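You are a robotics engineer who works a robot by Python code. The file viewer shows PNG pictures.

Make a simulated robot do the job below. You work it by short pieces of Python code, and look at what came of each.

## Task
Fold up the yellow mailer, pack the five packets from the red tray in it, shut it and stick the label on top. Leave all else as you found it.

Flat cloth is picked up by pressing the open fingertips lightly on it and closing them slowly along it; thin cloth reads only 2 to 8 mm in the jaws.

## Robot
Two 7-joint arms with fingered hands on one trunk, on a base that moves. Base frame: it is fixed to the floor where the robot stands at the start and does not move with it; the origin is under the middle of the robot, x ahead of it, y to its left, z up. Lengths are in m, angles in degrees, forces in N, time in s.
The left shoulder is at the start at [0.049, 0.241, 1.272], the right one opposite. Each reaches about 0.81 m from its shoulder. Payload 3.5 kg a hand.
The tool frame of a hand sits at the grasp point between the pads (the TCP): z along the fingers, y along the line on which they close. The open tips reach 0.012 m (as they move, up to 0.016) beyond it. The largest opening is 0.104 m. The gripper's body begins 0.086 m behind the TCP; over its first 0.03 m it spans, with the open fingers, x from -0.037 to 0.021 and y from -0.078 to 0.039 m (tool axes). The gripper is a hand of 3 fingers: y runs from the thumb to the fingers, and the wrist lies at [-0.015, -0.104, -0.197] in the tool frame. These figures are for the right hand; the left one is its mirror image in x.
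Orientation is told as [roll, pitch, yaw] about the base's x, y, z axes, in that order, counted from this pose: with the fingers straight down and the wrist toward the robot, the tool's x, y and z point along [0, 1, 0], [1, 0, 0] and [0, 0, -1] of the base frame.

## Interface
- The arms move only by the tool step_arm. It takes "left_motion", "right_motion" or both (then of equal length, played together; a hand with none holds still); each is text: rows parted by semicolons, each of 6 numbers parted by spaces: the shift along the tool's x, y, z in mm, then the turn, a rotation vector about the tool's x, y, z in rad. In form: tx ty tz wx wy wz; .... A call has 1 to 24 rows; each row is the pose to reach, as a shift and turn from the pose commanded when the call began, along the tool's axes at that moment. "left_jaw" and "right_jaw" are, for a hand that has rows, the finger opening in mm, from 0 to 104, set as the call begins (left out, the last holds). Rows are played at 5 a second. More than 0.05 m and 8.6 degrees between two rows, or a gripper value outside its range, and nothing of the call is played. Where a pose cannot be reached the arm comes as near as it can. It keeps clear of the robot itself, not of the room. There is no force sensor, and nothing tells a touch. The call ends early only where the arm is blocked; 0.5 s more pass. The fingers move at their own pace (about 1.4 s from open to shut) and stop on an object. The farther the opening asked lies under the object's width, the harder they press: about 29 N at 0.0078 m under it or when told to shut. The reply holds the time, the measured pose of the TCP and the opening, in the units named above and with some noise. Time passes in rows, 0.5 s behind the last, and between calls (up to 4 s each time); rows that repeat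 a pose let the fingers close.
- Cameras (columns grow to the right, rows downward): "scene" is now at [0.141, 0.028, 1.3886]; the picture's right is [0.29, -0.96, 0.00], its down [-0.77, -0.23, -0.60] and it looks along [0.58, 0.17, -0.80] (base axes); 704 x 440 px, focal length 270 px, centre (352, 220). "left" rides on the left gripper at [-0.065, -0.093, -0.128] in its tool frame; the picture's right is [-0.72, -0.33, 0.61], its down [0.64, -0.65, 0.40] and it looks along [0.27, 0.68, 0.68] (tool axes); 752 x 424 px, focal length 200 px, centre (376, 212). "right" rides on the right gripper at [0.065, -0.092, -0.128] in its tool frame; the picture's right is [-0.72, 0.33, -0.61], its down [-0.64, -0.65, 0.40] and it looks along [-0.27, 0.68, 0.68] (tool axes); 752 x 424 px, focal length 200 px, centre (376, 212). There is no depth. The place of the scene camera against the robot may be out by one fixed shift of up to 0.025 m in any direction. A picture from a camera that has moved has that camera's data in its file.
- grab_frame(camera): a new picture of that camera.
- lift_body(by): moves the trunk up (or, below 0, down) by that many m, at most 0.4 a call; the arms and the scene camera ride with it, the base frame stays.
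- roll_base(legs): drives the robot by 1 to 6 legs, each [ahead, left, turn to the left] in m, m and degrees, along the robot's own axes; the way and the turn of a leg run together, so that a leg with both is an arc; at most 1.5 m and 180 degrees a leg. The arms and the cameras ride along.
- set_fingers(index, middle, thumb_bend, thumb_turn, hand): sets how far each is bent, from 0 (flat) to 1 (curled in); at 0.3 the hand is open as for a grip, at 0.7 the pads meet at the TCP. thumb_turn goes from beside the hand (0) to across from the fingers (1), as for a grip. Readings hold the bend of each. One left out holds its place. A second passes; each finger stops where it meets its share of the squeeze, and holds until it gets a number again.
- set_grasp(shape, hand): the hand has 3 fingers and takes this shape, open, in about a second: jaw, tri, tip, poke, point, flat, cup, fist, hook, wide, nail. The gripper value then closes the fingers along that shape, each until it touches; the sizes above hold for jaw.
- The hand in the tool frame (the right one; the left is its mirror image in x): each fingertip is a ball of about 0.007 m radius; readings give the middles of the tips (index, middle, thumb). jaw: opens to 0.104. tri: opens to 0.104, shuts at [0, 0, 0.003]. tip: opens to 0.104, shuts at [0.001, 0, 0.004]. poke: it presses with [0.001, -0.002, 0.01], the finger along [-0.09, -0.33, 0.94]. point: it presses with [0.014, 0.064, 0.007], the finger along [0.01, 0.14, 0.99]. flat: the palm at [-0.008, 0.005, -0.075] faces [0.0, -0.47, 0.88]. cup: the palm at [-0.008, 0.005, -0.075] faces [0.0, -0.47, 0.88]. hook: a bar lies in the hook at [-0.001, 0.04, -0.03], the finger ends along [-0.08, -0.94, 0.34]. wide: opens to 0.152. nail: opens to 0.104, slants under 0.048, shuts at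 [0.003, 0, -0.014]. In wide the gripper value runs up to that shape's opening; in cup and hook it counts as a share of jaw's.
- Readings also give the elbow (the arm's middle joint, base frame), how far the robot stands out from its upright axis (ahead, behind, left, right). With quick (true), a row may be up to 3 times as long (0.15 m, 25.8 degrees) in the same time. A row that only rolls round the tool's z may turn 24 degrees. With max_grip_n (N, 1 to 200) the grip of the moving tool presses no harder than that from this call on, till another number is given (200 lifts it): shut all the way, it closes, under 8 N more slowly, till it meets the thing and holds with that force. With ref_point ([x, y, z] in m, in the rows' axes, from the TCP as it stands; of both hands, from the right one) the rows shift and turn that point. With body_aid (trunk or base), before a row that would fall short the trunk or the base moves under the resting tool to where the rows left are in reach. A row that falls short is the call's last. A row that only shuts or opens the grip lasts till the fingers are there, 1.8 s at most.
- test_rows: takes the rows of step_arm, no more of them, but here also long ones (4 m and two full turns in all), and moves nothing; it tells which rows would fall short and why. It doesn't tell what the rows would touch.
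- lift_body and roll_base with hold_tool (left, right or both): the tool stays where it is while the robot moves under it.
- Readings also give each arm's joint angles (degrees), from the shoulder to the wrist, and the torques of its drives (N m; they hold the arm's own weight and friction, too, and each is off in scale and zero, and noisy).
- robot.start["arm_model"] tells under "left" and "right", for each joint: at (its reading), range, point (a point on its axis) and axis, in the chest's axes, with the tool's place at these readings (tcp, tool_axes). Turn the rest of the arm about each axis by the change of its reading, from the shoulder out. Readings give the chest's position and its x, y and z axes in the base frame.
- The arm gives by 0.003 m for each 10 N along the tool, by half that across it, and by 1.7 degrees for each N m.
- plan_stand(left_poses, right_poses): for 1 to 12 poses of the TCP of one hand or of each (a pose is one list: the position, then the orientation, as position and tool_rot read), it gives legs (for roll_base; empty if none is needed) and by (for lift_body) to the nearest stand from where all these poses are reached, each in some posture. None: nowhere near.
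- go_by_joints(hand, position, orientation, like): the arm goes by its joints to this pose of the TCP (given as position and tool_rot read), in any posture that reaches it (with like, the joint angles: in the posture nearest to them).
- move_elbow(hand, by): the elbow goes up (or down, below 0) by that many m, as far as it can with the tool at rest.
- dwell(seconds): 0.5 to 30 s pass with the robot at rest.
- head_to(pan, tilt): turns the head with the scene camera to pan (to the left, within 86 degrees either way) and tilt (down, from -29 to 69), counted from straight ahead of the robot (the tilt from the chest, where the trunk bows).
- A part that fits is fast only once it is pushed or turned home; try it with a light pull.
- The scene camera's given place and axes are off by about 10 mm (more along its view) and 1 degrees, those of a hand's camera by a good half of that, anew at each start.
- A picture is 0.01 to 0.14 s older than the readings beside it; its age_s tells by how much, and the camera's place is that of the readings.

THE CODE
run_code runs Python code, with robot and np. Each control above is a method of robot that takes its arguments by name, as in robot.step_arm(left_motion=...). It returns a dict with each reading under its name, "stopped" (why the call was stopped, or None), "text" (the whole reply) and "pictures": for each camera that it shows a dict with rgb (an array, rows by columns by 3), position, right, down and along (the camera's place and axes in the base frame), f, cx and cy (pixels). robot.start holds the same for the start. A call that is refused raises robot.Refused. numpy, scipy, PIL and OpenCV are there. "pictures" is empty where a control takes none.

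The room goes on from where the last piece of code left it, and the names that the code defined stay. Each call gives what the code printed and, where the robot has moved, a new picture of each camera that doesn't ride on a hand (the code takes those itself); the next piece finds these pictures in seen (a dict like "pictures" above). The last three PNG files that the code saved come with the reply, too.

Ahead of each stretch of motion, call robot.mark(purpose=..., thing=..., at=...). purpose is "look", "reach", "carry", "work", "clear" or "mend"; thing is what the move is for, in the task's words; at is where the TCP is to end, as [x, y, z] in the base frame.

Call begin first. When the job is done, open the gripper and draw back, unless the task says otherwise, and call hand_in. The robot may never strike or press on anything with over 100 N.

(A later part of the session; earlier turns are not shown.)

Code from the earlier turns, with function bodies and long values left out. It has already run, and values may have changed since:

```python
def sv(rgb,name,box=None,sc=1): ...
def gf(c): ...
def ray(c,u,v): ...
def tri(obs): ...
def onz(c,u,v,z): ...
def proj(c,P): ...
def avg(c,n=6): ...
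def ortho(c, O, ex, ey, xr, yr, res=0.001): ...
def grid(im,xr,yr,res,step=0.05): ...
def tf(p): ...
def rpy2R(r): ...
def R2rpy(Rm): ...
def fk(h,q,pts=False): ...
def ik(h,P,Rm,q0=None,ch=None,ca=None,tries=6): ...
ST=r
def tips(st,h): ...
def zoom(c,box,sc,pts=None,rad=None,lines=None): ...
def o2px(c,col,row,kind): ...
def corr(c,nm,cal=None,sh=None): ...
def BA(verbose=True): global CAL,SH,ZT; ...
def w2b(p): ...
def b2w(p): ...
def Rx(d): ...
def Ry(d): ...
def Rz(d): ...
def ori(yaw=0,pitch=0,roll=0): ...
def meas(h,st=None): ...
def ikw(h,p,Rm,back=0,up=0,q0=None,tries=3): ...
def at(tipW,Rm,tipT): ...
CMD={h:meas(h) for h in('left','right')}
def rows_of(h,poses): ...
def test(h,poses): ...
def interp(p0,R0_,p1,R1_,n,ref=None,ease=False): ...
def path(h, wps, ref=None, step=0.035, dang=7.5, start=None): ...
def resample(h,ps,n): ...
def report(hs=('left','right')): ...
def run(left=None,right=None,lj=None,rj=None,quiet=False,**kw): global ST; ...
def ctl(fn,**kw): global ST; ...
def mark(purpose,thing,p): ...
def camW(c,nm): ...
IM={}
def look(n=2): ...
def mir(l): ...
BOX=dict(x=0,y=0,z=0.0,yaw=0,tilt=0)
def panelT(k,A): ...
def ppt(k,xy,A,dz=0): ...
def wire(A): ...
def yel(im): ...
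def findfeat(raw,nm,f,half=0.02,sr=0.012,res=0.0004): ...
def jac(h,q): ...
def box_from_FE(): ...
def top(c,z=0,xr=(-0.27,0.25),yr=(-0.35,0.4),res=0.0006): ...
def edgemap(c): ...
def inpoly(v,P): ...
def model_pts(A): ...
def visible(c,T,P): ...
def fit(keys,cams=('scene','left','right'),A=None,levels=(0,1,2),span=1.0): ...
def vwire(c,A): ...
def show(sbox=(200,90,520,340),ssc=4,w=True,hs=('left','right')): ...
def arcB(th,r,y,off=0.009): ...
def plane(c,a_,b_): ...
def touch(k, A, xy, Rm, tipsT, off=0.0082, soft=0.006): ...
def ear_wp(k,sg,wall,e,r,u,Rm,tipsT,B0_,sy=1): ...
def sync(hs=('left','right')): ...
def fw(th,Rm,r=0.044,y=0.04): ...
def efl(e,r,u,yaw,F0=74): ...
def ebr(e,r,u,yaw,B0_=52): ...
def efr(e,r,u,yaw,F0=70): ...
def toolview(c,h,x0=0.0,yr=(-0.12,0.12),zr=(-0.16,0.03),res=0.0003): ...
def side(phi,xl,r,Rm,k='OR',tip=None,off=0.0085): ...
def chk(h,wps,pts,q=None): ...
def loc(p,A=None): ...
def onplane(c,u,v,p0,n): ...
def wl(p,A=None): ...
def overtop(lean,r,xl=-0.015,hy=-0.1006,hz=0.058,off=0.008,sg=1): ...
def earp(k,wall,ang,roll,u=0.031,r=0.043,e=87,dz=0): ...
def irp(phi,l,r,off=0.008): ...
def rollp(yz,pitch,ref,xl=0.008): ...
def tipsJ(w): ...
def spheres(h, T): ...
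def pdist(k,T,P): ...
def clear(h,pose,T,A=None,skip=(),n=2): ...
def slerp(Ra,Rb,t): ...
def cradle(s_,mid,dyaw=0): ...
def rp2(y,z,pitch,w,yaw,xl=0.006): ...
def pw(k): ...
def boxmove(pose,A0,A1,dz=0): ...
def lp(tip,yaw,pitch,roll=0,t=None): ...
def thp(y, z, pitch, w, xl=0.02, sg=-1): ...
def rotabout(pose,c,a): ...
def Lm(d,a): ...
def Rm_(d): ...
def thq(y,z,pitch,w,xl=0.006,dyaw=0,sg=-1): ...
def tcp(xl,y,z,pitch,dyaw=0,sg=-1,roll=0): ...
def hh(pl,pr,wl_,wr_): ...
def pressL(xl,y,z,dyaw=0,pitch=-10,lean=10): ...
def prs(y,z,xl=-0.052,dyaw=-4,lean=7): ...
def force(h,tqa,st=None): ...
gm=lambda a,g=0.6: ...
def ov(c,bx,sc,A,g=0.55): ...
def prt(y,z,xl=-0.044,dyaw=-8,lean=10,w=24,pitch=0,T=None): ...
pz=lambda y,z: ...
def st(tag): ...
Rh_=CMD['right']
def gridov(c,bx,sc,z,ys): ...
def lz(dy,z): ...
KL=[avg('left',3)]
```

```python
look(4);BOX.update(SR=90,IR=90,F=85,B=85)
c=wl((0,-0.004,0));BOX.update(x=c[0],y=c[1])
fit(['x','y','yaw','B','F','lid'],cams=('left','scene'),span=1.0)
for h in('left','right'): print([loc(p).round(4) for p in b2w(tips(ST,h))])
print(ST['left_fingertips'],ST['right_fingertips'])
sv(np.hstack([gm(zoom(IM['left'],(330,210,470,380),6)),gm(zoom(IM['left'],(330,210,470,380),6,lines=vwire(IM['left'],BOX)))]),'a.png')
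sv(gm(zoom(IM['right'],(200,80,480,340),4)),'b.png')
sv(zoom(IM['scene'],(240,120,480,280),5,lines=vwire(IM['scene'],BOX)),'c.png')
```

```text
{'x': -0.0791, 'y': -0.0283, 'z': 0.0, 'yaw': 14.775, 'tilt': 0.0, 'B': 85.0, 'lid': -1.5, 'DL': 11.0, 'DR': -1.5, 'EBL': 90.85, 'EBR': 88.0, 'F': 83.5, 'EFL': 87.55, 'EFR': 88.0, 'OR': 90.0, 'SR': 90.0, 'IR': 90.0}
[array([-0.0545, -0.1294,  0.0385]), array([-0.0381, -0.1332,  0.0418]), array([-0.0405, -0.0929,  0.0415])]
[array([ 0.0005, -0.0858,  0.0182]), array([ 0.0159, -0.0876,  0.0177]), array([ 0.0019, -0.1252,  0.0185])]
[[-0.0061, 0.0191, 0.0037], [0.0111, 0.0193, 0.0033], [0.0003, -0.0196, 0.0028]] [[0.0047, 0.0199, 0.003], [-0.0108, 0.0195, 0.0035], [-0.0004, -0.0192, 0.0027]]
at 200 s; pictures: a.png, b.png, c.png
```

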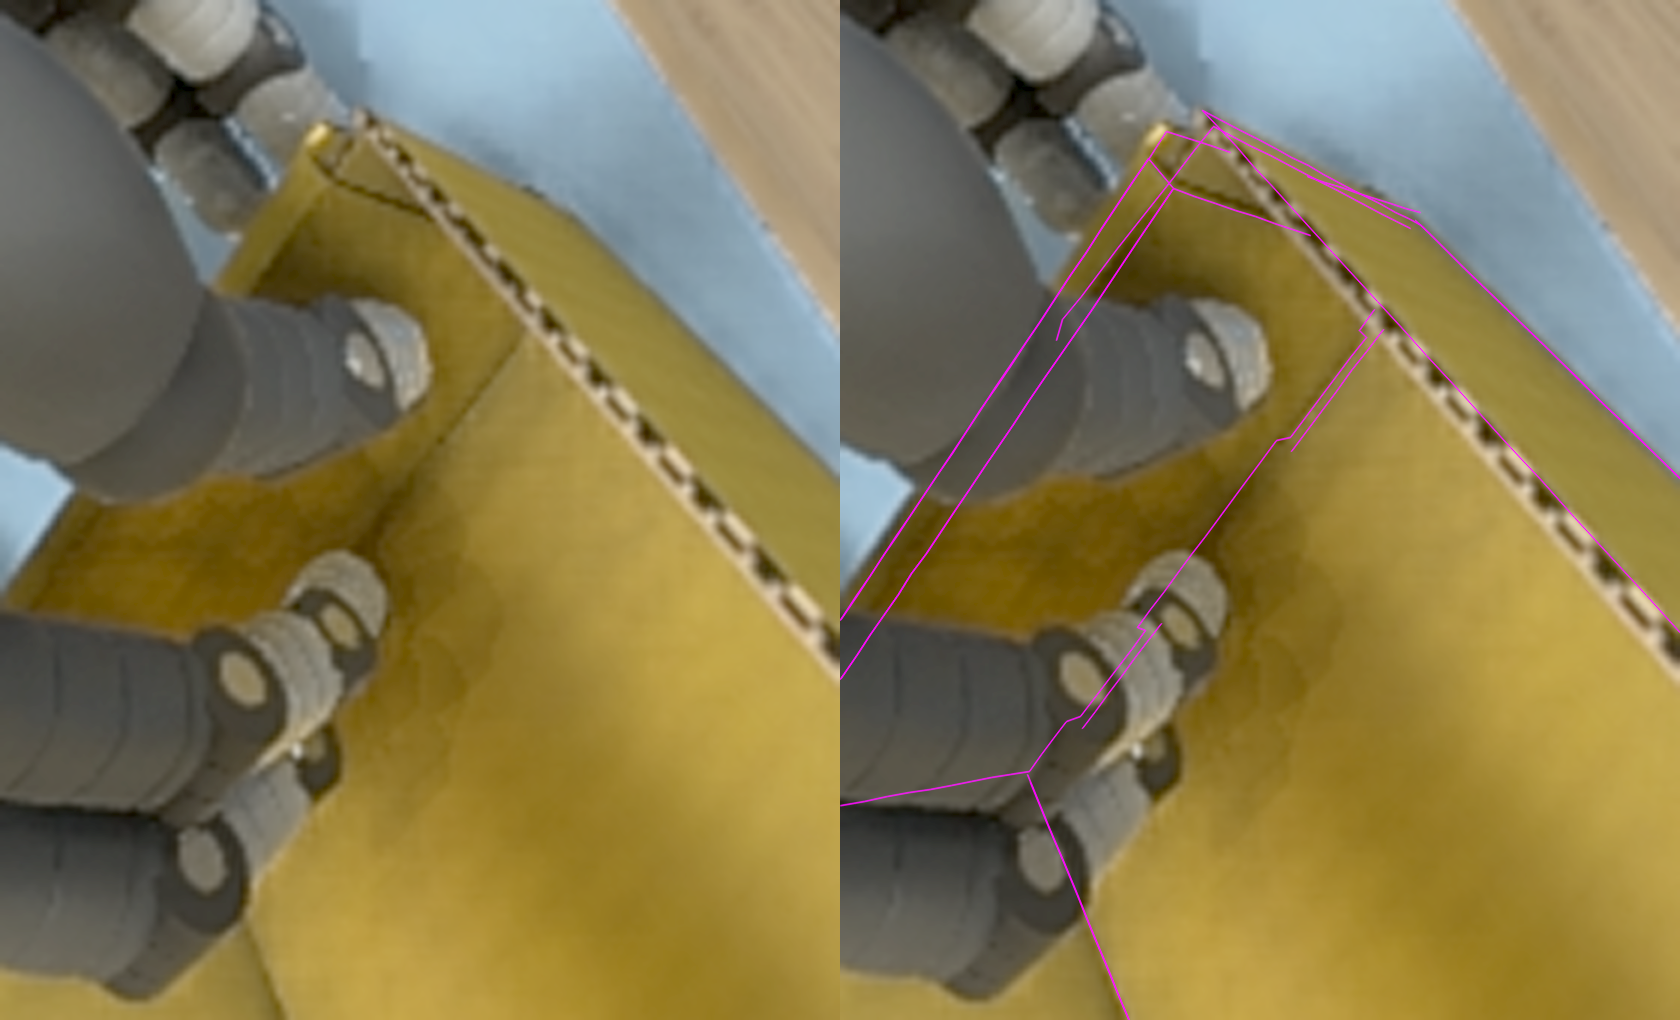

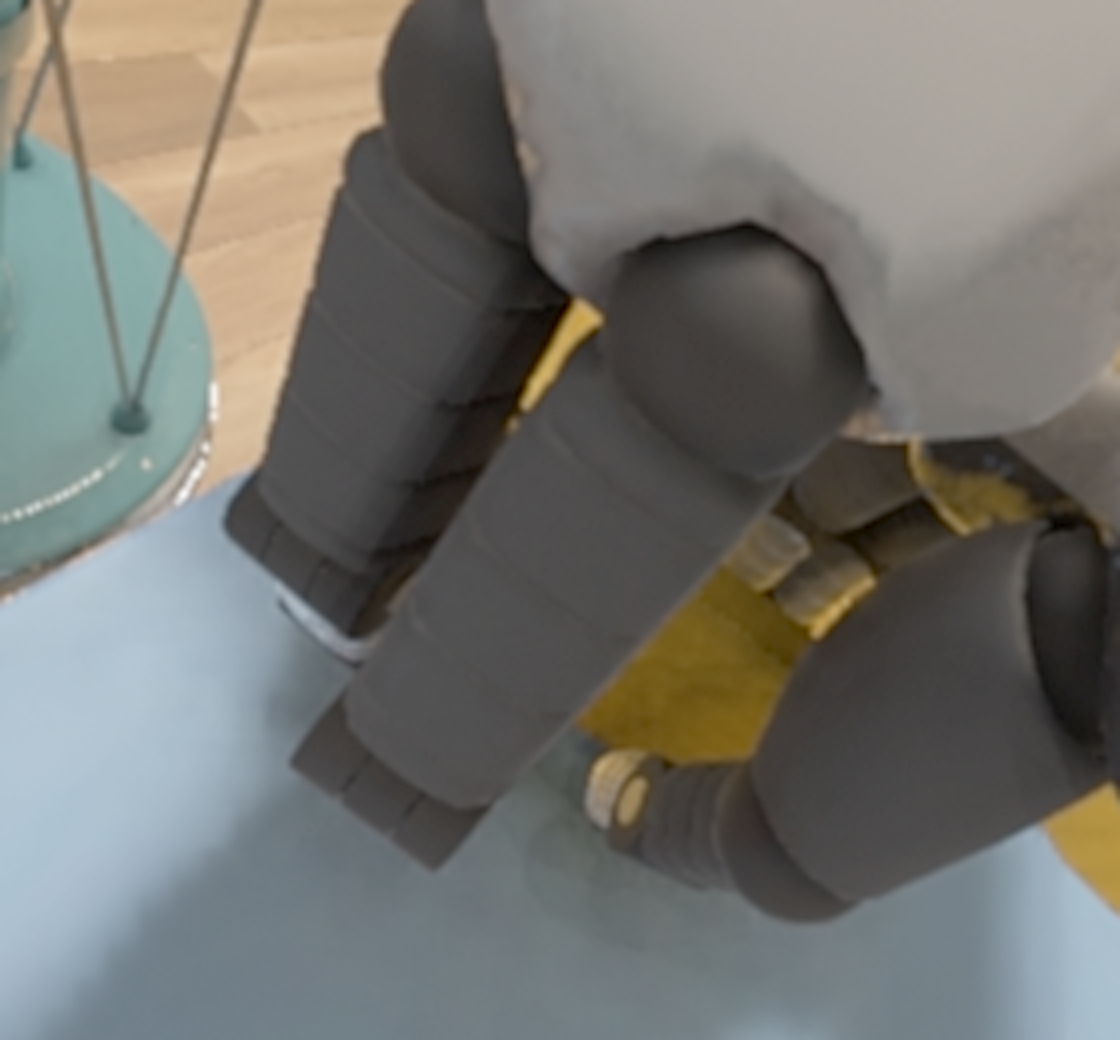

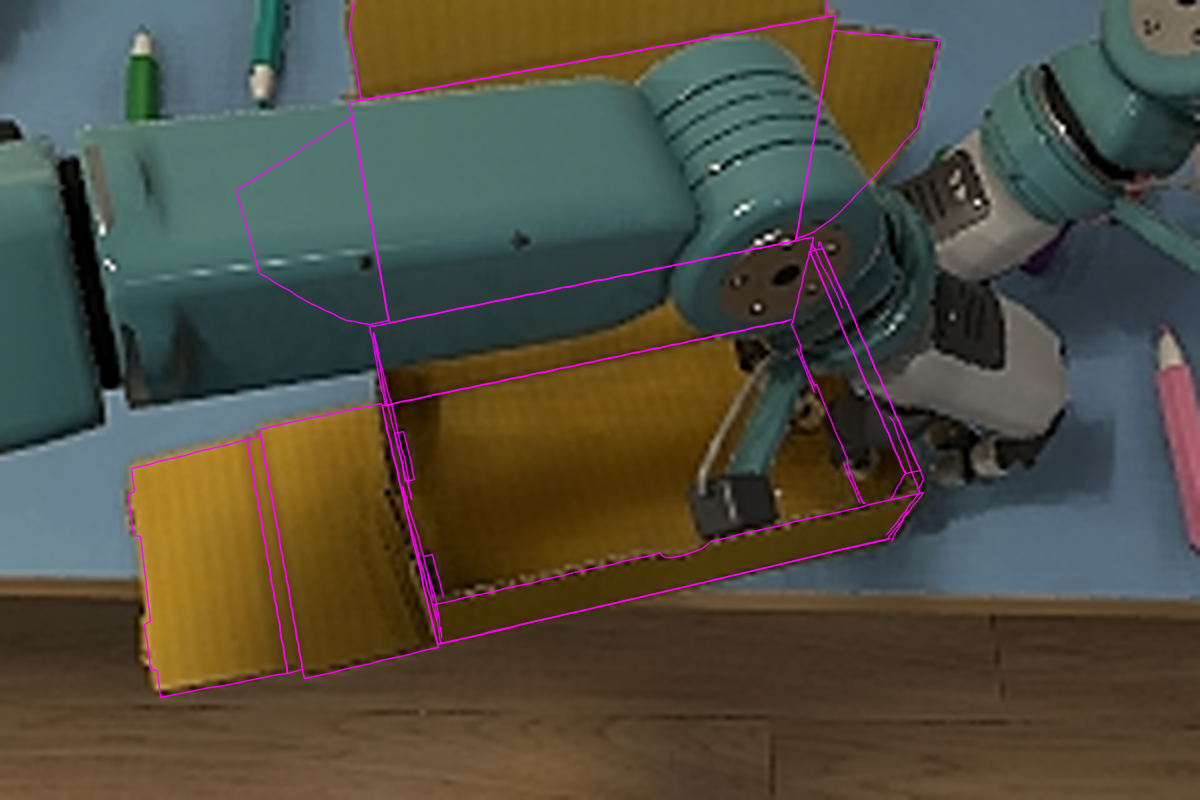

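```python
BOX.update(EBR=90,EFR=90,EFL=85,EBL=85)
offL=meas('left')[0]-CMD['left'][0];offR=meas('right')[0]-CMD['right'][0];print(offL,offR)
sync()
Rb_=panelT('base',BOX)[0];L0=CMD['left'];R0p=CMD['right']
def ftL(w): return np.array([0.0025,w/2000+0.0075,0.004])
def ftR(w): return np.array([-0.0025,w/2000+0.0075,0.004])
def Ltip(p,dyaw,pitch,w): 
    Rm=ori(-90+BOX['yaw']+dyaw,pitch);return (at(wl(p),Rm,ftL(w)),Rm)
def pin(z,pitch,xl=-0.019,y=-0.022,dyaw=8,w=52):
    Rm=ori(BOX['yaw']+dyaw,pitch);return (at(wl((xl,y,z)),Rm,ftR(w)),Rm)
und=Ltip((-0.036,0.203,-0.03),12,-52,104);out_=Ltip((-0.047,0.252,-0.022),12,-52,104);Ru=und[1]
L1=path('left',[(L0[0]+Rb_@[-0.004,0.002,0.036],L0[1]),(wl((-0.06,0.0,0.10)),slerp(L0[1],Ru,0.3))],step=0.035)
R1=[R0p]+path('right',[(R0p[0]+[0,0,0.055],R0p[1])],step=0.02)
ph=pin(0.075,8,xl=-0.024)
R1+=path('right',[(R1[-1][0]+Rb_@[-0.008,0.012,0.004],slerp(R0p[1],ph[1],0.2))],start=R1[-1],dang=8)
L2=path('left',[(wl((-0.065,0.15,0.125)),slerp(L0[1],Ru,0.6)),(Ltip((-0.05,0.235,0.085),12,-52,104)[0],Ru),Ltip((-0.052,0.258,0.025),12,-52,104),out_,Ltip((-0.042,0.23,-0.03),12,-52,104),und],start=L1[-1],step=0.042)
R2=path('right',[ph,pin(0.02,13,xl=-0.022),pin(0.008,14),pin(0.003,16),pin(0.001,21),pin(0.001,26)],start=R1[-1],dang=8.2,step=0.025)
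print(len(L1),len(R1),len(L2),len(R2))
n=max(len(L1),len(R1));L1=resample('left',L1,n);R1=resample('right',R1,n);q=qr=None
for a,b in zip(L1,R1):
    e,q=ikw('left',*a,q0=q);print(loc(a[0]).round(3),round(e,1),clear('left',a,tipsJ(24),n=1),clear('right',b,tipsJ(24),n=1),hh(a,b,24,24))
for i,a in enumerate(L2):
    w=min(104,24+15*(i+1));e,q=ikw('left',*a,q0=q);print('L',(a[0]+a[1]@ftL(w)).round(3),round(e,1),q.round(0),clear('left',a,tipsJ(w),n=2))
for i,b in enumerate(R2):
    e,qr=ikw('right',*b,q0=qr);print('R',loc(b[0]).round(3),round(e,1),qr.round(0),clear('right',b,tipsJ(52),skip=('base',),n=2),hh(L2[min(i,len(L2)-1)],b,104,52)[0])
```

```text
[-0.001   0.0028 -0.0035] [ 0.0016 -0.0014 -0.0008]
6 6 14 15
[-0.047 -0.111  0.062] 0.0 [(0.8, 'thumb', 'IR')] [(5.0, 'mid', 'IR')] (13.8, 'palm', 'palm')
[-0.049 -0.11   0.08 ] 0.0 [(11.8, 'thumb', 'IR')] [(5.0, 'mid', 'IR')] (15.7, 'palm', 'palm')
[-0.052 -0.082  0.085] 0.0 [(13.8, 'idx', 'SR')] [(5.0, 'mid', 'IR')] (23.1, 'palm', 'palm')
[-0.055 -0.055  0.09 ] 0.0 [(23.1, 'idx', 'F')] [(10.5, 'mid', 'IR')] (29.7, 'mid', 'idx')
[-0.057 -0.027  0.095] 0.0 [(26.6, 'thumb', 'F')] [(12.0, 'thumb', 'OR')] (36.5, 'mid', 'idx')
[-0.06 -0.    0.1 ] 0.0 [(28.7, 'thumb', 'F')] [(10.7, 'thumb', 'OR')] (48.8, 'mid', 'idx')
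L [-0.14  -0.033  0.112] 0.0 [ 49.  37. -80. 113.  47. -31.  -7.] [(30.7, 'thumb', 'F'), (49.5, 'thumb', 'EFL')]
L [-0.149 -0.004  0.123] 0.0 [ 47.  46. -80. 118.  49. -22.  -9.] [(31.8, 'thumb', 'F'), (32.2, 'thumb', 'EFL')]
L [-0.158  0.027  0.135] 0.0 [ 49.  55. -85. 121.  54. -12. -12.] [(50.8, 'thumb', 'F'), (51.4, 'thumb', 'EFL')]
L [-0.166  0.058  0.147] 0.0 [ 32.  61. -68. 122.  96. -12. -59.] [(81.4, 'idx', 'F'), (83.7, 'idx', 'EFL')]
L [-0.17   0.085  0.135] 0.0 [  5.  57. -40. 116. 124. -23. -94.] [(59.7, 'thumb', 'IL'), (73.5, 'idx', 'F')]
L [-0.176  0.117  0.12 ] 0.0 [  -7.   52.  -28.  108.  138.  -34. -112.] [(40.9, 'thumb', 'IL'), (77.7, 'idx', 'F')]
L [-0.181  0.151  0.102] 0.0 [ -12.   48.  -22.   97.  146.  -46. -122.] [(47.7, 'thumb', 'IL'), (96.1, 'idx', 'F')]
L [-0.187  0.186  0.085] 0.0 [ -12.   44.  -18.   85.  151.  -58. -129.] [(72.0, 'thumb', 'IL'), (96.8, 'idx', 'SL')]
L [-0.191  0.197  0.055] 0.0 [  -9.   41.  -20.   75.  151.  -64. -132.] [(50.1, 'idx', 'IL'), (83.1, 'idx', 'SL')]
L [-0.195  0.208  0.025] 0.0 [  -5.   37.  -21.   64.  150.  -71. -135.] [(30.5, 'idx', 'IL'), (79.6, 'idx', 'SL')]
L [-0.192  0.206  0.001] 0.0 [  -0.   34.  -23.   54.  149.  -75. -138.] [(18.1, 'idx', 'IL'), (73.0, 'idx', 'SL')]
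L [-0.189  0.203 -0.022] 0.0 [   6.   29.  -25.   40.  147.  -81. -142.] [(24.0, 'idx', 'IL'), (73.0, 'idx', 'SL')]
L [-0.178  0.183 -0.03 ] 0.0 [   9.   26.  -26.   37.  146.  -80. -143.] [(16.6, 'mid', 'IL'), (55.5, 'idx', 'SL')]
L [-0.166  0.159 -0.03 ] 0.0 [   9.   24.  -26.   39.  145.  -76. -142.] [(0.6, 'mid', 'IL'), (33.8, 'idx', 'SL')]
R [-0.011 -0.085  0.081] 0.0 [ 47.  37. -58.  92.  74. -62. -36.] [(12.8, 'thumb', 'OR'), (12.8, 'thumb', 'SR')] 45.4
R [-0.018 -0.077  0.081] 0.0 [ 45.  37. -57.  98.  67. -61. -23.] [(12.1, 'thumb', 'SR'), (12.3, 'thumb', 'OR')] 64.4
R [-0.024 -0.068  0.081] 0.0 [ 43.  37. -57. 102.  58. -62. -10.] [(14.5, 'thumb', 'IR'), (14.5, 'thumb', 'SR')] 90.3
R [-0.031 -0.059  0.082] 0.0 [ 41.  36. -56. 107.  50. -65.   2.] [(19.3, 'thumb', 'F'), (21.9, 'thumb', 'IR')] 119.0
R [-0.037 -0.05   0.082] 0.0 [ 38.  35. -56. 110.  42. -69.  13.] [(17.1, 'thumb', 'F'), (32.3, 'thumb', 'IR')] 145.0
R [-0.044 -0.042  0.083] 0.0 [ 36.  33. -55. 113.  34. -73.  23.] [(18.0, 'thumb', 'F'), (45.2, 'thumb', 'IR')] 172.8
R [-0.05  -0.033  0.083] 0.0 [ 34.  30. -55. 115.  27. -79.  32.] [(21.3, 'thumb', 'F'), (59.2, 'thumb', 'IR')] 202.4
R [-0.057 -0.024  0.084] 0.0 [ 33.  27. -56. 117.  21. -85.  40.] [(25.8, 'thumb', 'F'), (64.0, 'mid', 'IR')] 231.8
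R [-0.056 -0.024  0.066] 0.0 [ 33.  26. -56. 113.  21. -83.  39.] [(13.9, 'thumb', 'F'), (50.7, 'idx', 'desk')] 244.9
R [-0.055 -0.024  0.049] 0.0 [ 32.  25. -57. 109.  22. -82.  38.] [(10.8, 'thumb', 'F'), (32.3, 'idx', 'desk')] 257.4
R [-0.054 -0.024  0.031] 0.0 [ 32.  24. -58. 106.  22. -80.  37.] [(6.3, 'thumb', 'F'), (14.0, 'idx', 'desk')] 254.7
R [-0.051 -0.024  0.02 ] 0.0 [ 32.  23. -58. 102.  22. -79.  37.] [(-2.3, 'thumb', 'F'), (2.0, 'mid', 'desk')] 252.8
R [-0.05  -0.024  0.016] 0.0 [ 33.  22. -58. 100.  24. -79.  36.] [(-5.7, 'thumb', 'F'), (-3.0, 'idx', 'desk')] 230.9
R [-0.049 -0.024  0.017] 0.0 [ 36.  20. -58.  96.  28. -83.  34.] [(-6.2, 'thumb', 'F'), (-5.0, 'idx', 'desk')] 203.4
R [-0.047 -0.023  0.019] 0.0 [ 38.  17. -57.  91.  31. -87.  32.] [(-8.6, 'thumb', 'F'), (-5.0, 'idx', 'desk')] 203.4
at 200 s; pictures: none, as the robot has not moved
```

```python
mark('reach','left side flap of the mailer',und[0])
run(left=L1,right=R1,quiet=True,max_grip_n=200)
tqR=np.array(ST['right_joint torques'])
run(left=L2,right=R2,lj=104,rj=52)
look(2);BOX.update(F=89)
fit(['x','y','yaw','B','F','lid','EFL','EBL'],span=1.0);show()
for h in('left','right'): print([loc(p).round(4) for p in b2w(tips(ST,h))])
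```

```text
t 205.4
left p [-0.1877  0.191  -0.0763] err mm [-1.8 -2.2 -1.9] deg [-0.1 -0.2  0.3] w 0.0982 bend [0.3, 0.3, 0.34, 0.98] 
   q [35.0, 31.8, -117.0, 39.0, 48.6, 79.7, 10.8] tq [5.33, 3.73, 2.0, 0.18, 0.2, 0.63, 0.04] 
   tips [[-0.1765, 0.1545, -0.0319], [-0.1602, 0.1606, -0.0318], [-0.2041, 0.223, -0.1247]]
right p [-0.118  -0.0606  0.0242] err mm [1.  2.4 4.9] deg [ 0.7 -1.  -0.1] w 0.0512 bend [0.53, 0.51, 0.5, 1.0] 
   q [43.1, 20.2, -64.1, 92.5, 35.7, -83.5, 37.2] tq [5.26, 1.28, -0.02, 1.22, 0.1, -0.41, -0.03] 
   tips [[-0.0969, -0.0458, 0.0086], [-0.0884, -0.0596, 0.0082], [-0.1476, -0.0734, 0.0361]]
{'x': -0.0776, 'y': -0.0288, 'z': 0.0, 'yaw': 14.6, 'tilt': 0.0, 'B': 85.0, 'lid': -1.5, 'DL': 11.0, 'DR': -1.5, 'EBL': 88.0, 'EBR': 90.0, 'F': 86.0, 'EFL': 85.75, 'EFR': 90.0, 'OR': 90.0, 'SR': 90.0, 'IR': 90.0}
[array([-0.0495,  0.2023, -0.0319]), array([-0.0322,  0.2041, -0.0318]), array([-0.0589,  0.2756, -0.1247])]
[array([-0.0229, -0.0116,  0.0086]), array([-0.0181, -0.0272,  0.0082]), array([-0.0789, -0.0255,  0.0361])]
at 205 s; pictures: scene, a.png, b.png, c.png
```

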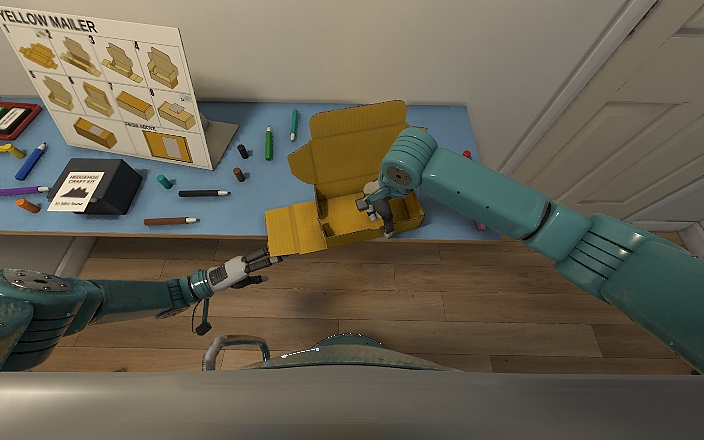

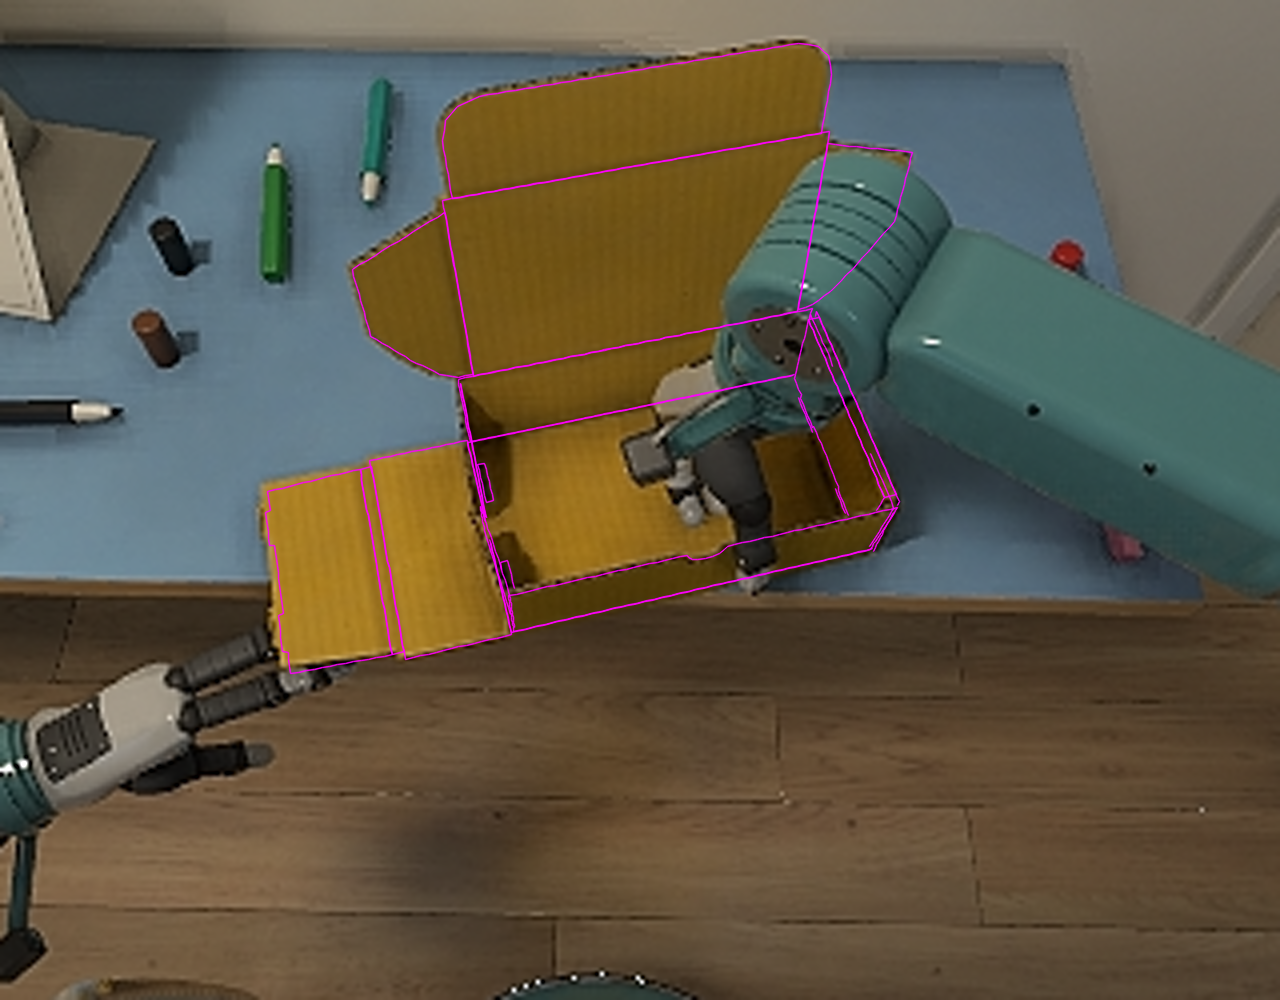

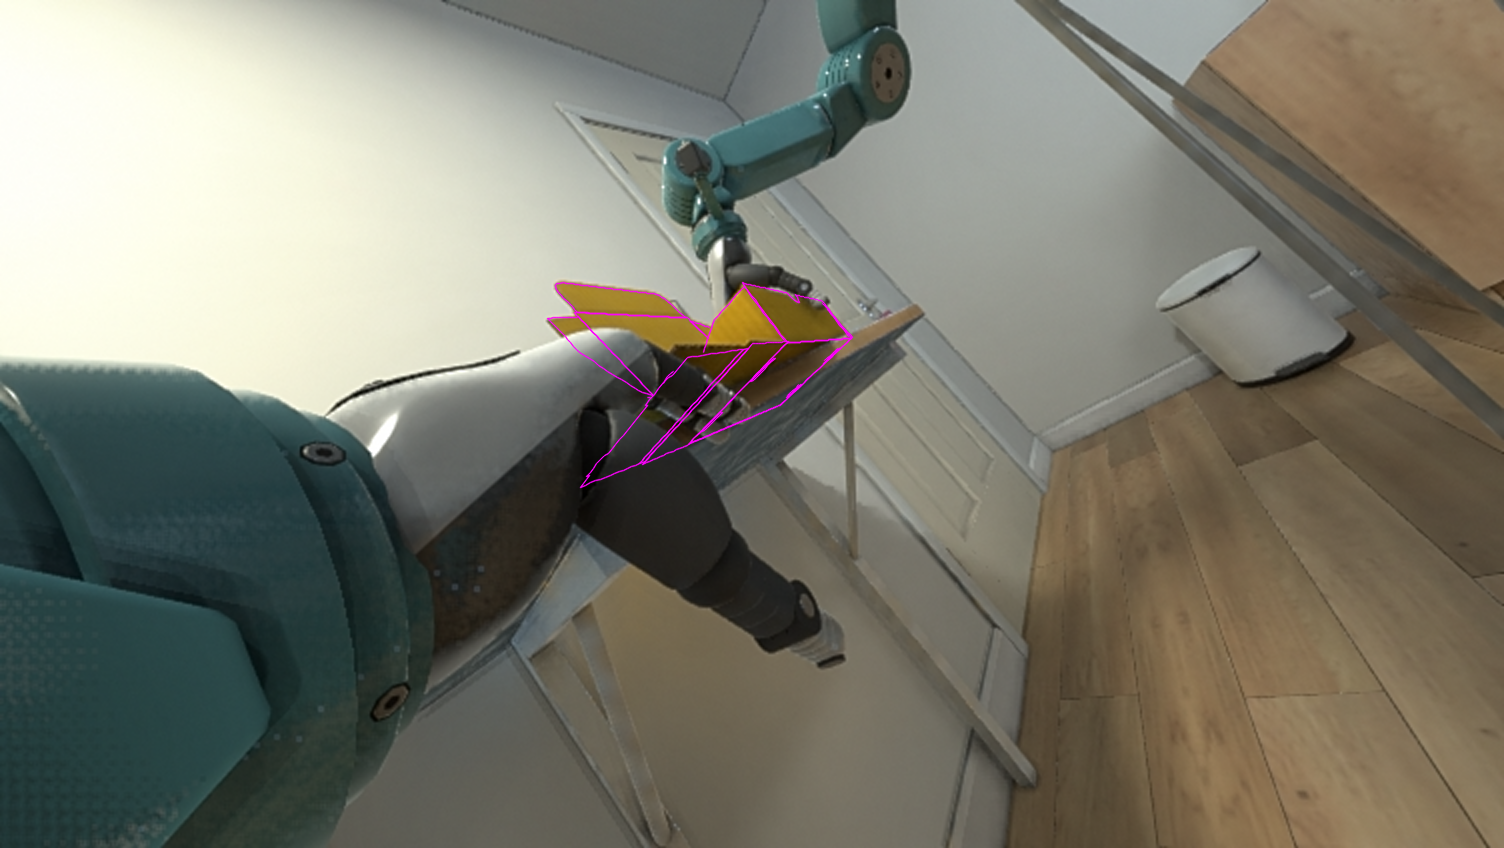

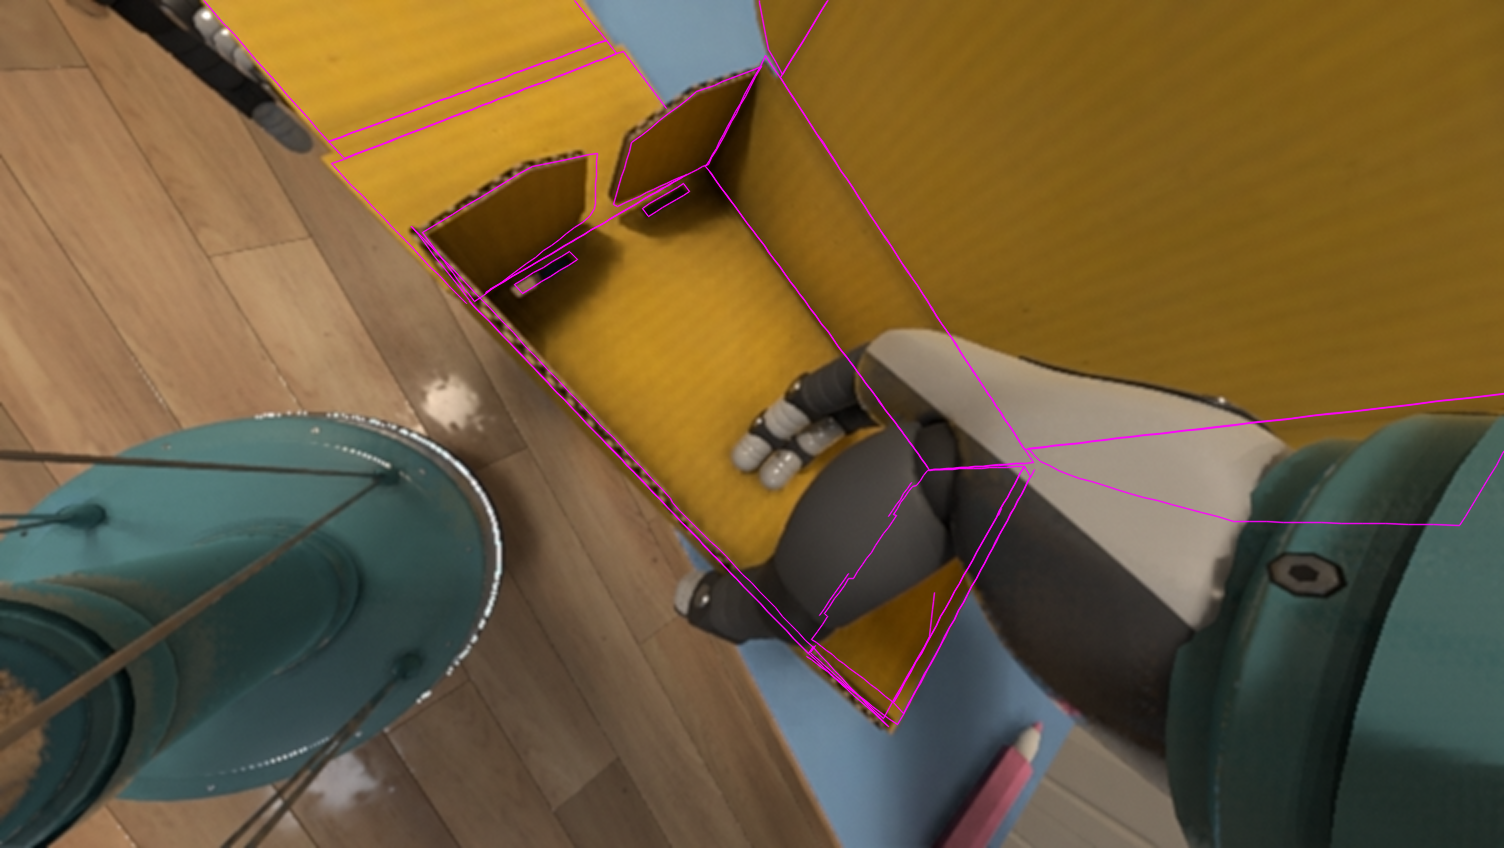

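```python
offL=meas('left')[0]-CMD['left'][0]
def rollL(phi,l,r,pitch,xl,dyaw,w):
    y,z=irp(phi,l,r);p=Ltip((xl,-y,z),dyaw,pitch,w);return (p[0]-offL,p[1])
PL=[(CMD['left'][0]+[0,0,0.012],CMD['left'][1]),rollL(0,0,0.033,-52,-0.040,12,104),rollL(8,2,0.034,-52,-0.039,12,104),rollL(17,4,0.034,-51,-0.036,11,104),rollL(27,7,0.035,-50,-0.032,10,104),rollL(37,10,0.035,-48,-0.027,9,104),rollL(46,13,0.035,-46,-0.022,8,104)]
for p in PL: print(clear('left',(p[0]+offL,p[1]),tipsJ(104),skip=('OL','SL','IL'),n=1),end=' ')
Rp_=(CMD['right'][0]+CMD['right'][1]@[0,0.005,0]+[0,0,-0.001],CMD['right'][1])
mark('work','left side wall of the mailer',PL[-1][0])
run(left=PL,right=[Rp_]*len(PL),rj=42)
look(2);BOX.update(F=89,OL=46,SL=7,IL=6)
fit(['x','y','yaw','B','F','OL','SL','IL'],span=1.0);show()
for h in('left','right'): print([loc(p).round(4) for p in b2w(tips(ST,h))])
```

```text
[(88.1, 'idx', 'base')] [(90.0, 'idx', 'base')] [(91.1, 'idx', 'base')] [(89.1, 'idx', 'EFL')] [(83.3, 'idx', 'EFL')] [(53.5, 'mid', 'desk')] [(63.4, 'idx', 'EFL')] t 208.0
left p [-0.1619  0.1779  0.0328] err mm [-0.9 -1.  -2.1] deg [-0.3  0.   0.4] w 0.0977 bend [0.31, 0.3, 0.34, 0.97] 
   q [59.3, 52.8, -123.2, 84.3, 45.2, 53.5, 7.0] tq [6.2, 2.94, 4.21, 1.69, 0.17, 0.69, 0.08] 
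   tips [[-0.1515, 0.1367, 0.0731], [-0.1348, 0.1417, 0.073], [-0.1781, 0.2153, -0.0116]]
right p [-0.1146 -0.0596  0.0227] err mm [0.3 1.7 6.6] deg [ 0.4 -0.4  0.1] w 0.0414 bend [0.56, 0.54, 0.55, 1.0] 
   q [43.7, 19.3, -64.2, 90.8, 36.2, -83.8, 36.5] tq [6.36, 0.58, 0.66, 0.66, -0.68, 1.08, 0.16] 
   tips [[-0.0971, -0.045, 0.0091], [-0.0888, -0.0605, 0.0083], [-0.1399, -0.0698, 0.0327]]
{'x': -0.0566, 'y': -0.0223, 'z': 0.0, 'yaw': 12.85, 'tilt': 0.0, 'B': 83.5, 'lid': -1.5, 'DL': 11.0, 'DR': -1.5, 'EBL': 88.0, 'EBR': 90.0, 'F': 89.75, 'EFL': 85.75, 'EFR': 90.0, 'OR': 90.0, 'SR': 90.0, 'IR': 90.0, 'OL': 54.25, 'SL': -2.75, 'IL': 3.0}
[array([-0.0572,  0.1762,  0.0731]), array([-0.0398,  0.1772,  0.073 ]), array([-0.0656,  0.2587, -0.0116])]
[array([-0.0445, -0.0132,  0.0091]), array([-0.0399, -0.0301,  0.0083]), array([-0.0917, -0.0278,  0.0327])]
at 209 s; pictures: scene, a.png, b.png, c.png
```

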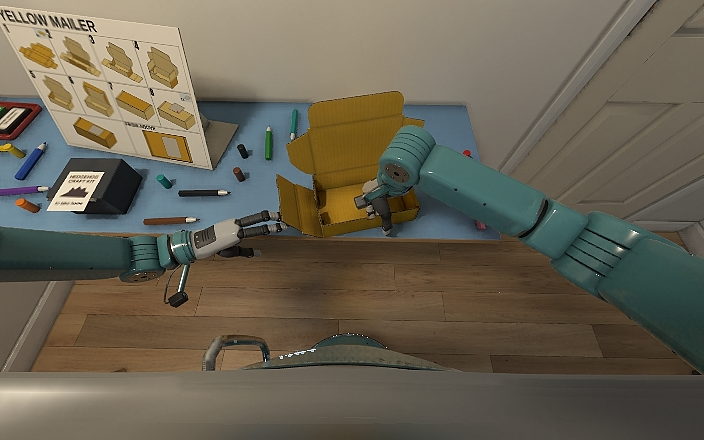

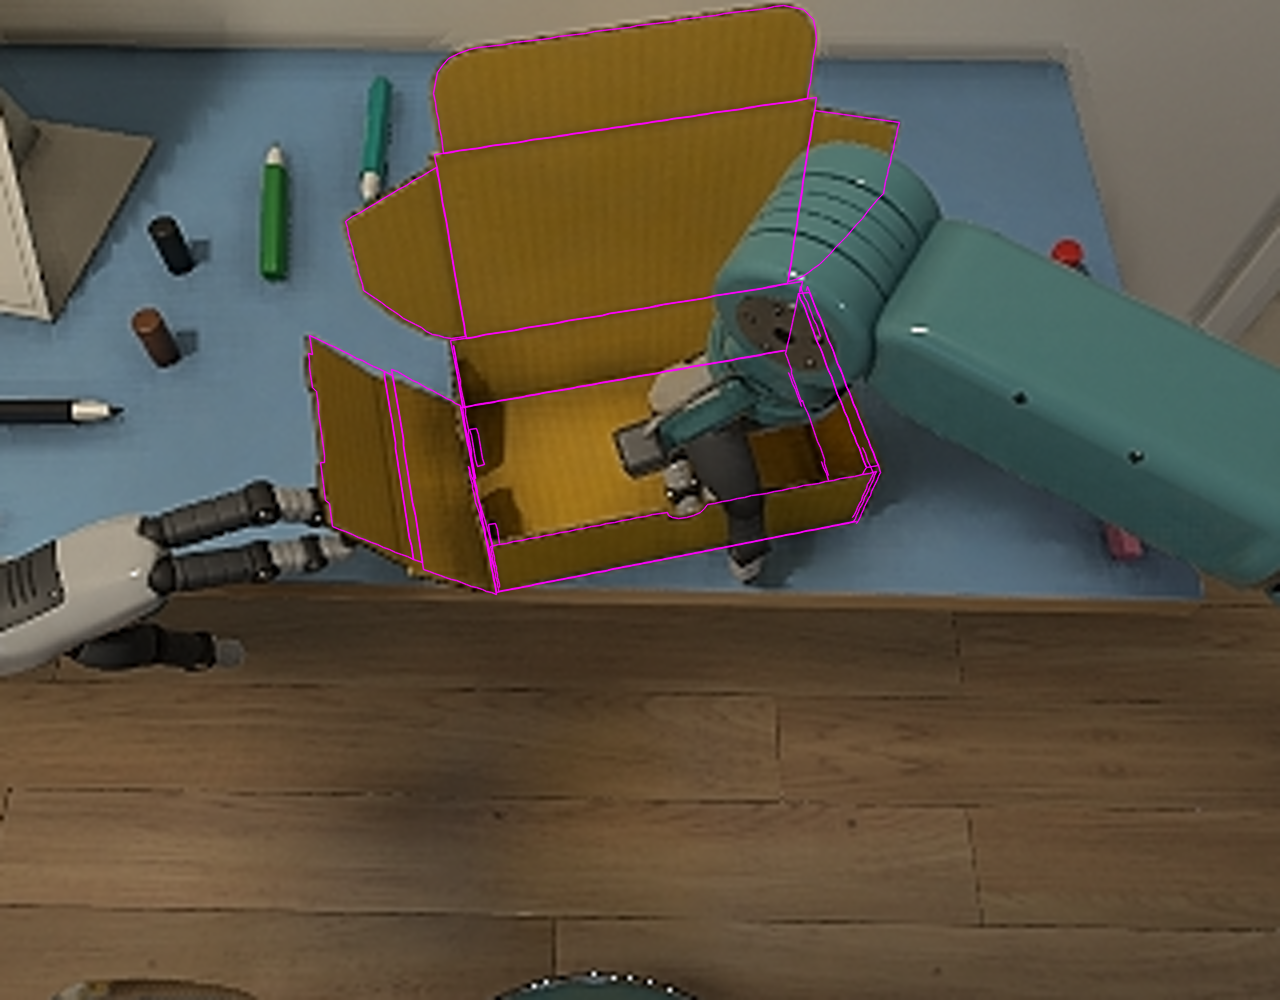

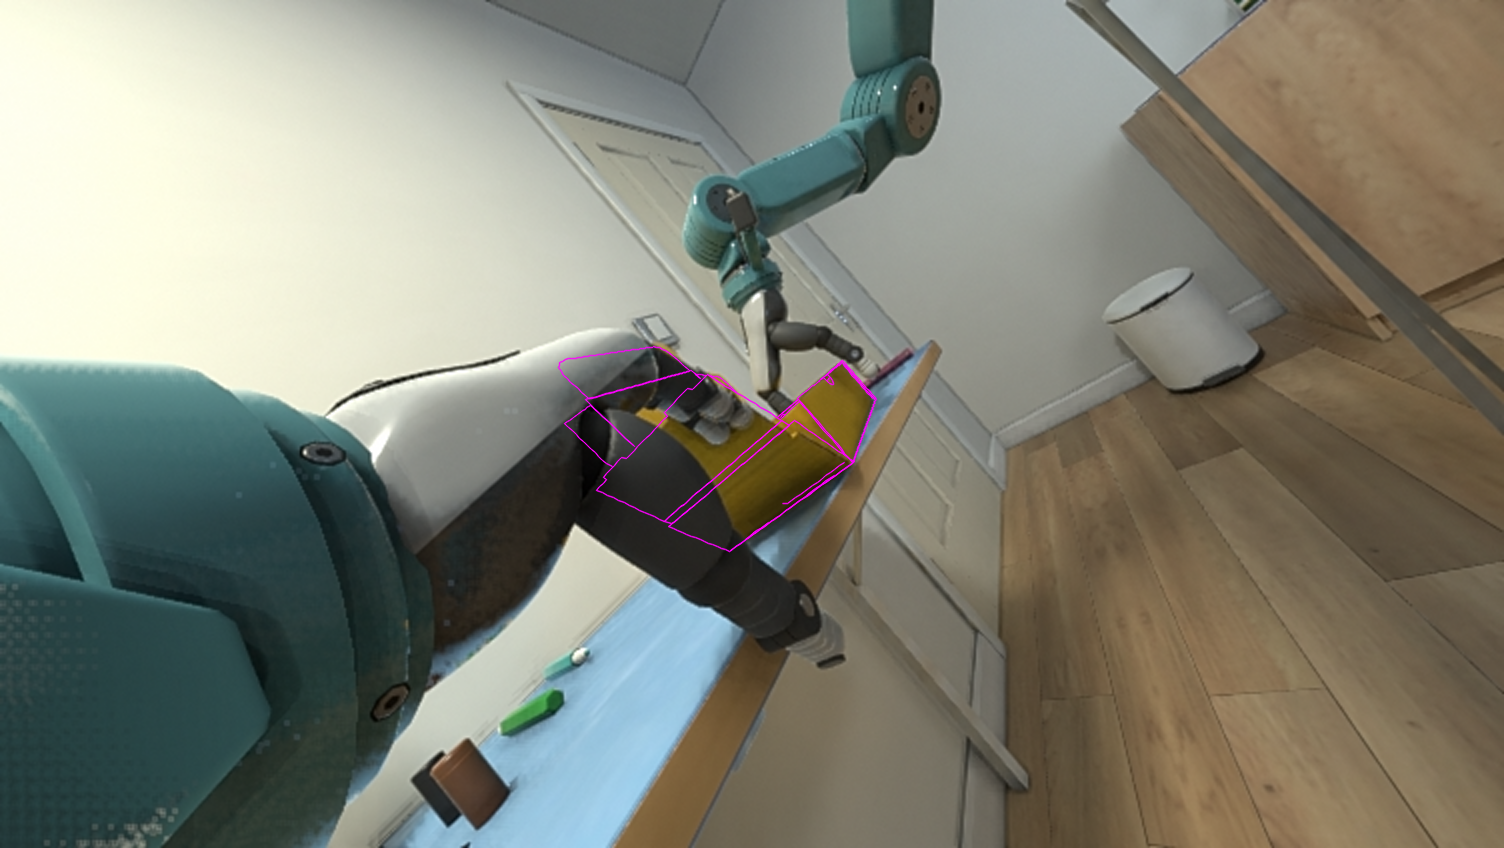

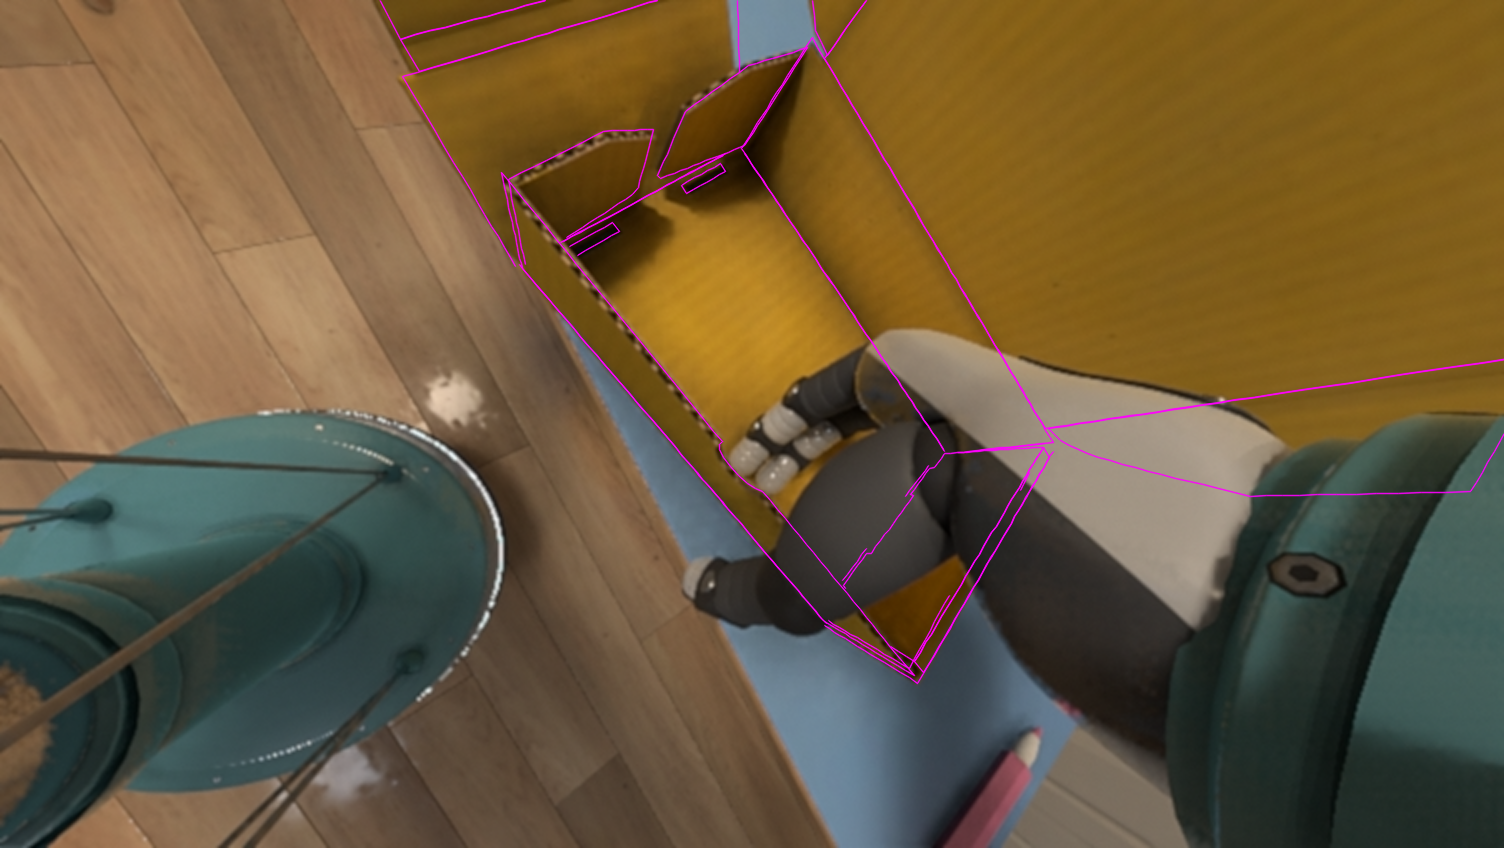

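```python
offL=meas('left')[0]-CMD['left'][0];L0=CMD['left'];Rb_=panelT('base',BOX)[0]
def Lt(p,dyaw,pitch,w):
    q=Ltip(p,dyaw,pitch,w);return (q[0]-offL,q[1])
print(loc(L0[0]+offL+L0[1]@ftL(44)))
PL=[(L0[0]+Rb_@[0,0.002,0.004],L0[1]),Lt((-0.046,0.201,0.062),9,-44,44),Lt((-0.030,0.200,0.063),6,-42,44),Lt((-0.008,0.197,0.064),3,-41,44),Lt((0.006,0.190,0.066),0,-40,44),
    rollL(47,12,0.036,-40,0.008,0,44),rollL(60,15,0.036,-40,0.008,0,44),rollL(74,19,0.036,-40,0.008,0,44),rollL(88,24,0.037,-40,0.008,0,44),rollL(91,40,0.038,-38,0.008,0,44)]
for i,p in enumerate(PL):
    w=max(44,104-15*(i+1));P=(p[0]+offL,p[1]);print(loc(P[0]+P[1]@ftL(w)).round(3),clear('left',P,tipsJ(w),skip=('OL','SL','IL'),n=2),hh(P,meas('right'),w,42)[0])
run(left=PL,lj=44);report(('right',))
look(2);BOX.update(OL=91,SL=20,IL=20,EFL=90,EBL=90)
fit(['x','y','yaw','B','F','OL','SL','IL'],span=1.0);show()
for h in('left','right'): print([loc(p).round(4) for p in b2w(tips(ST,h))])
```

```text
[-0.0517  0.196   0.0512]
[-0.049  0.183  0.071] [(65.4, 'mid', 'desk'), (69.8, 'idx', 'F')] 159.8
[-0.044  0.19   0.072] [(66.4, 'mid', 'desk'), (78.0, 'idx', 'EFL')] 166.6
[-0.029  0.194  0.068] [(62.0, 'idx', 'desk'), (80.7, 'idx', 'EFL')] 176.9
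[-0.008  0.197  0.064] [(19.3, 'thumb', 'desk'), (82.7, 'idx', 'EFL')] 181.8
[0.006 0.19  0.066] [(22.1, 'thumb', 'desk'), (71.4, 'mid', 'DL')] 175.2
[0.008 0.177 0.075] [(30.8, 'thumb', 'desk'), (59.2, 'mid', 'DL')] 161.0
[0.008 0.156 0.089] [(45.5, 'thumb', 'desk'), (47.3, 'mid', 'DL')] 139.5
[0.008 0.13  0.099] [(44.4, 'mid', 'EBL'), (44.6, 'mid', 'DL')] 113.6
[0.008 0.101 0.102] [(36.3, 'thumb', 'EBL'), (38.1, 'thumb', 'EFL')] 85.2
[0.008 0.085 0.099] [(21.6, 'thumb', 'EBL'), (25.0, 'thumb', 'EFL')] 68.4
t 213.2
left p [-0.0746  0.088   0.0856] err mm [ 0.3  0.6 -0.2] deg [-0.3  0.1  0. ] w 0.042 bend [0.54, 0.52, 0.55, 1.0] 
   q [74.6, 40.2, -119.9, 81.8, 30.5, 36.7, 33.1] tq [8.37, 1.14, 6.46, 0.76, 0.5, 0.49, 0.03] 
   tips [[-0.0748, 0.0623, 0.0996], [-0.0577, 0.0648, 0.1009], [-0.0798, 0.1093, 0.0652]]
right p [-0.1142 -0.0585  0.024 ] err mm [0.7 2.9 7.9] deg [ 0.6 -0.9  0.3] w 0.0422 bend [0.54, 0.53, 0.54, 1.0] 
   q [43.8, 19.4, -64.0, 91.2, 36.3, -83.7, 36.5] tq [4.82, 1.0, -0.05, -0.05, -0.43, 0.29, 0.07] 
   tips [[-0.0954, -0.044, 0.0082], [-0.0875, -0.0591, 0.0077], [-0.1395, -0.0688, 0.0338]]
{'x': -0.0571, 'y': -0.0223, 'z': 0.0, 'yaw': 12.5, 'tilt': 0.0, 'B': 82.75, 'lid': -1.5, 'DL': 11.0, 'DR': -1.5, 'EBL': 90.0, 'EBR': 90.0, 'F': 92.0, 'EFL': 90.0, 'EFR': 90.0, 'OR': 90.0, 'SR': 90.0, 'IR': 90.0, 'OL': 92.5, 'SL': 11.0, 'IL': 18.5}
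[array([0.0011, 0.0864, 0.0996]), array([0.0183, 0.0851, 0.1009]), array([0.0064, 0.1334, 0.0652])]
[array([-0.0421, -0.0129,  0.0082]), array([-0.0376, -0.0294,  0.0077]), array([-0.0905, -0.0276,  0.0338])]
at 213 s; pictures: scene, a.png, b.png, c.png
```

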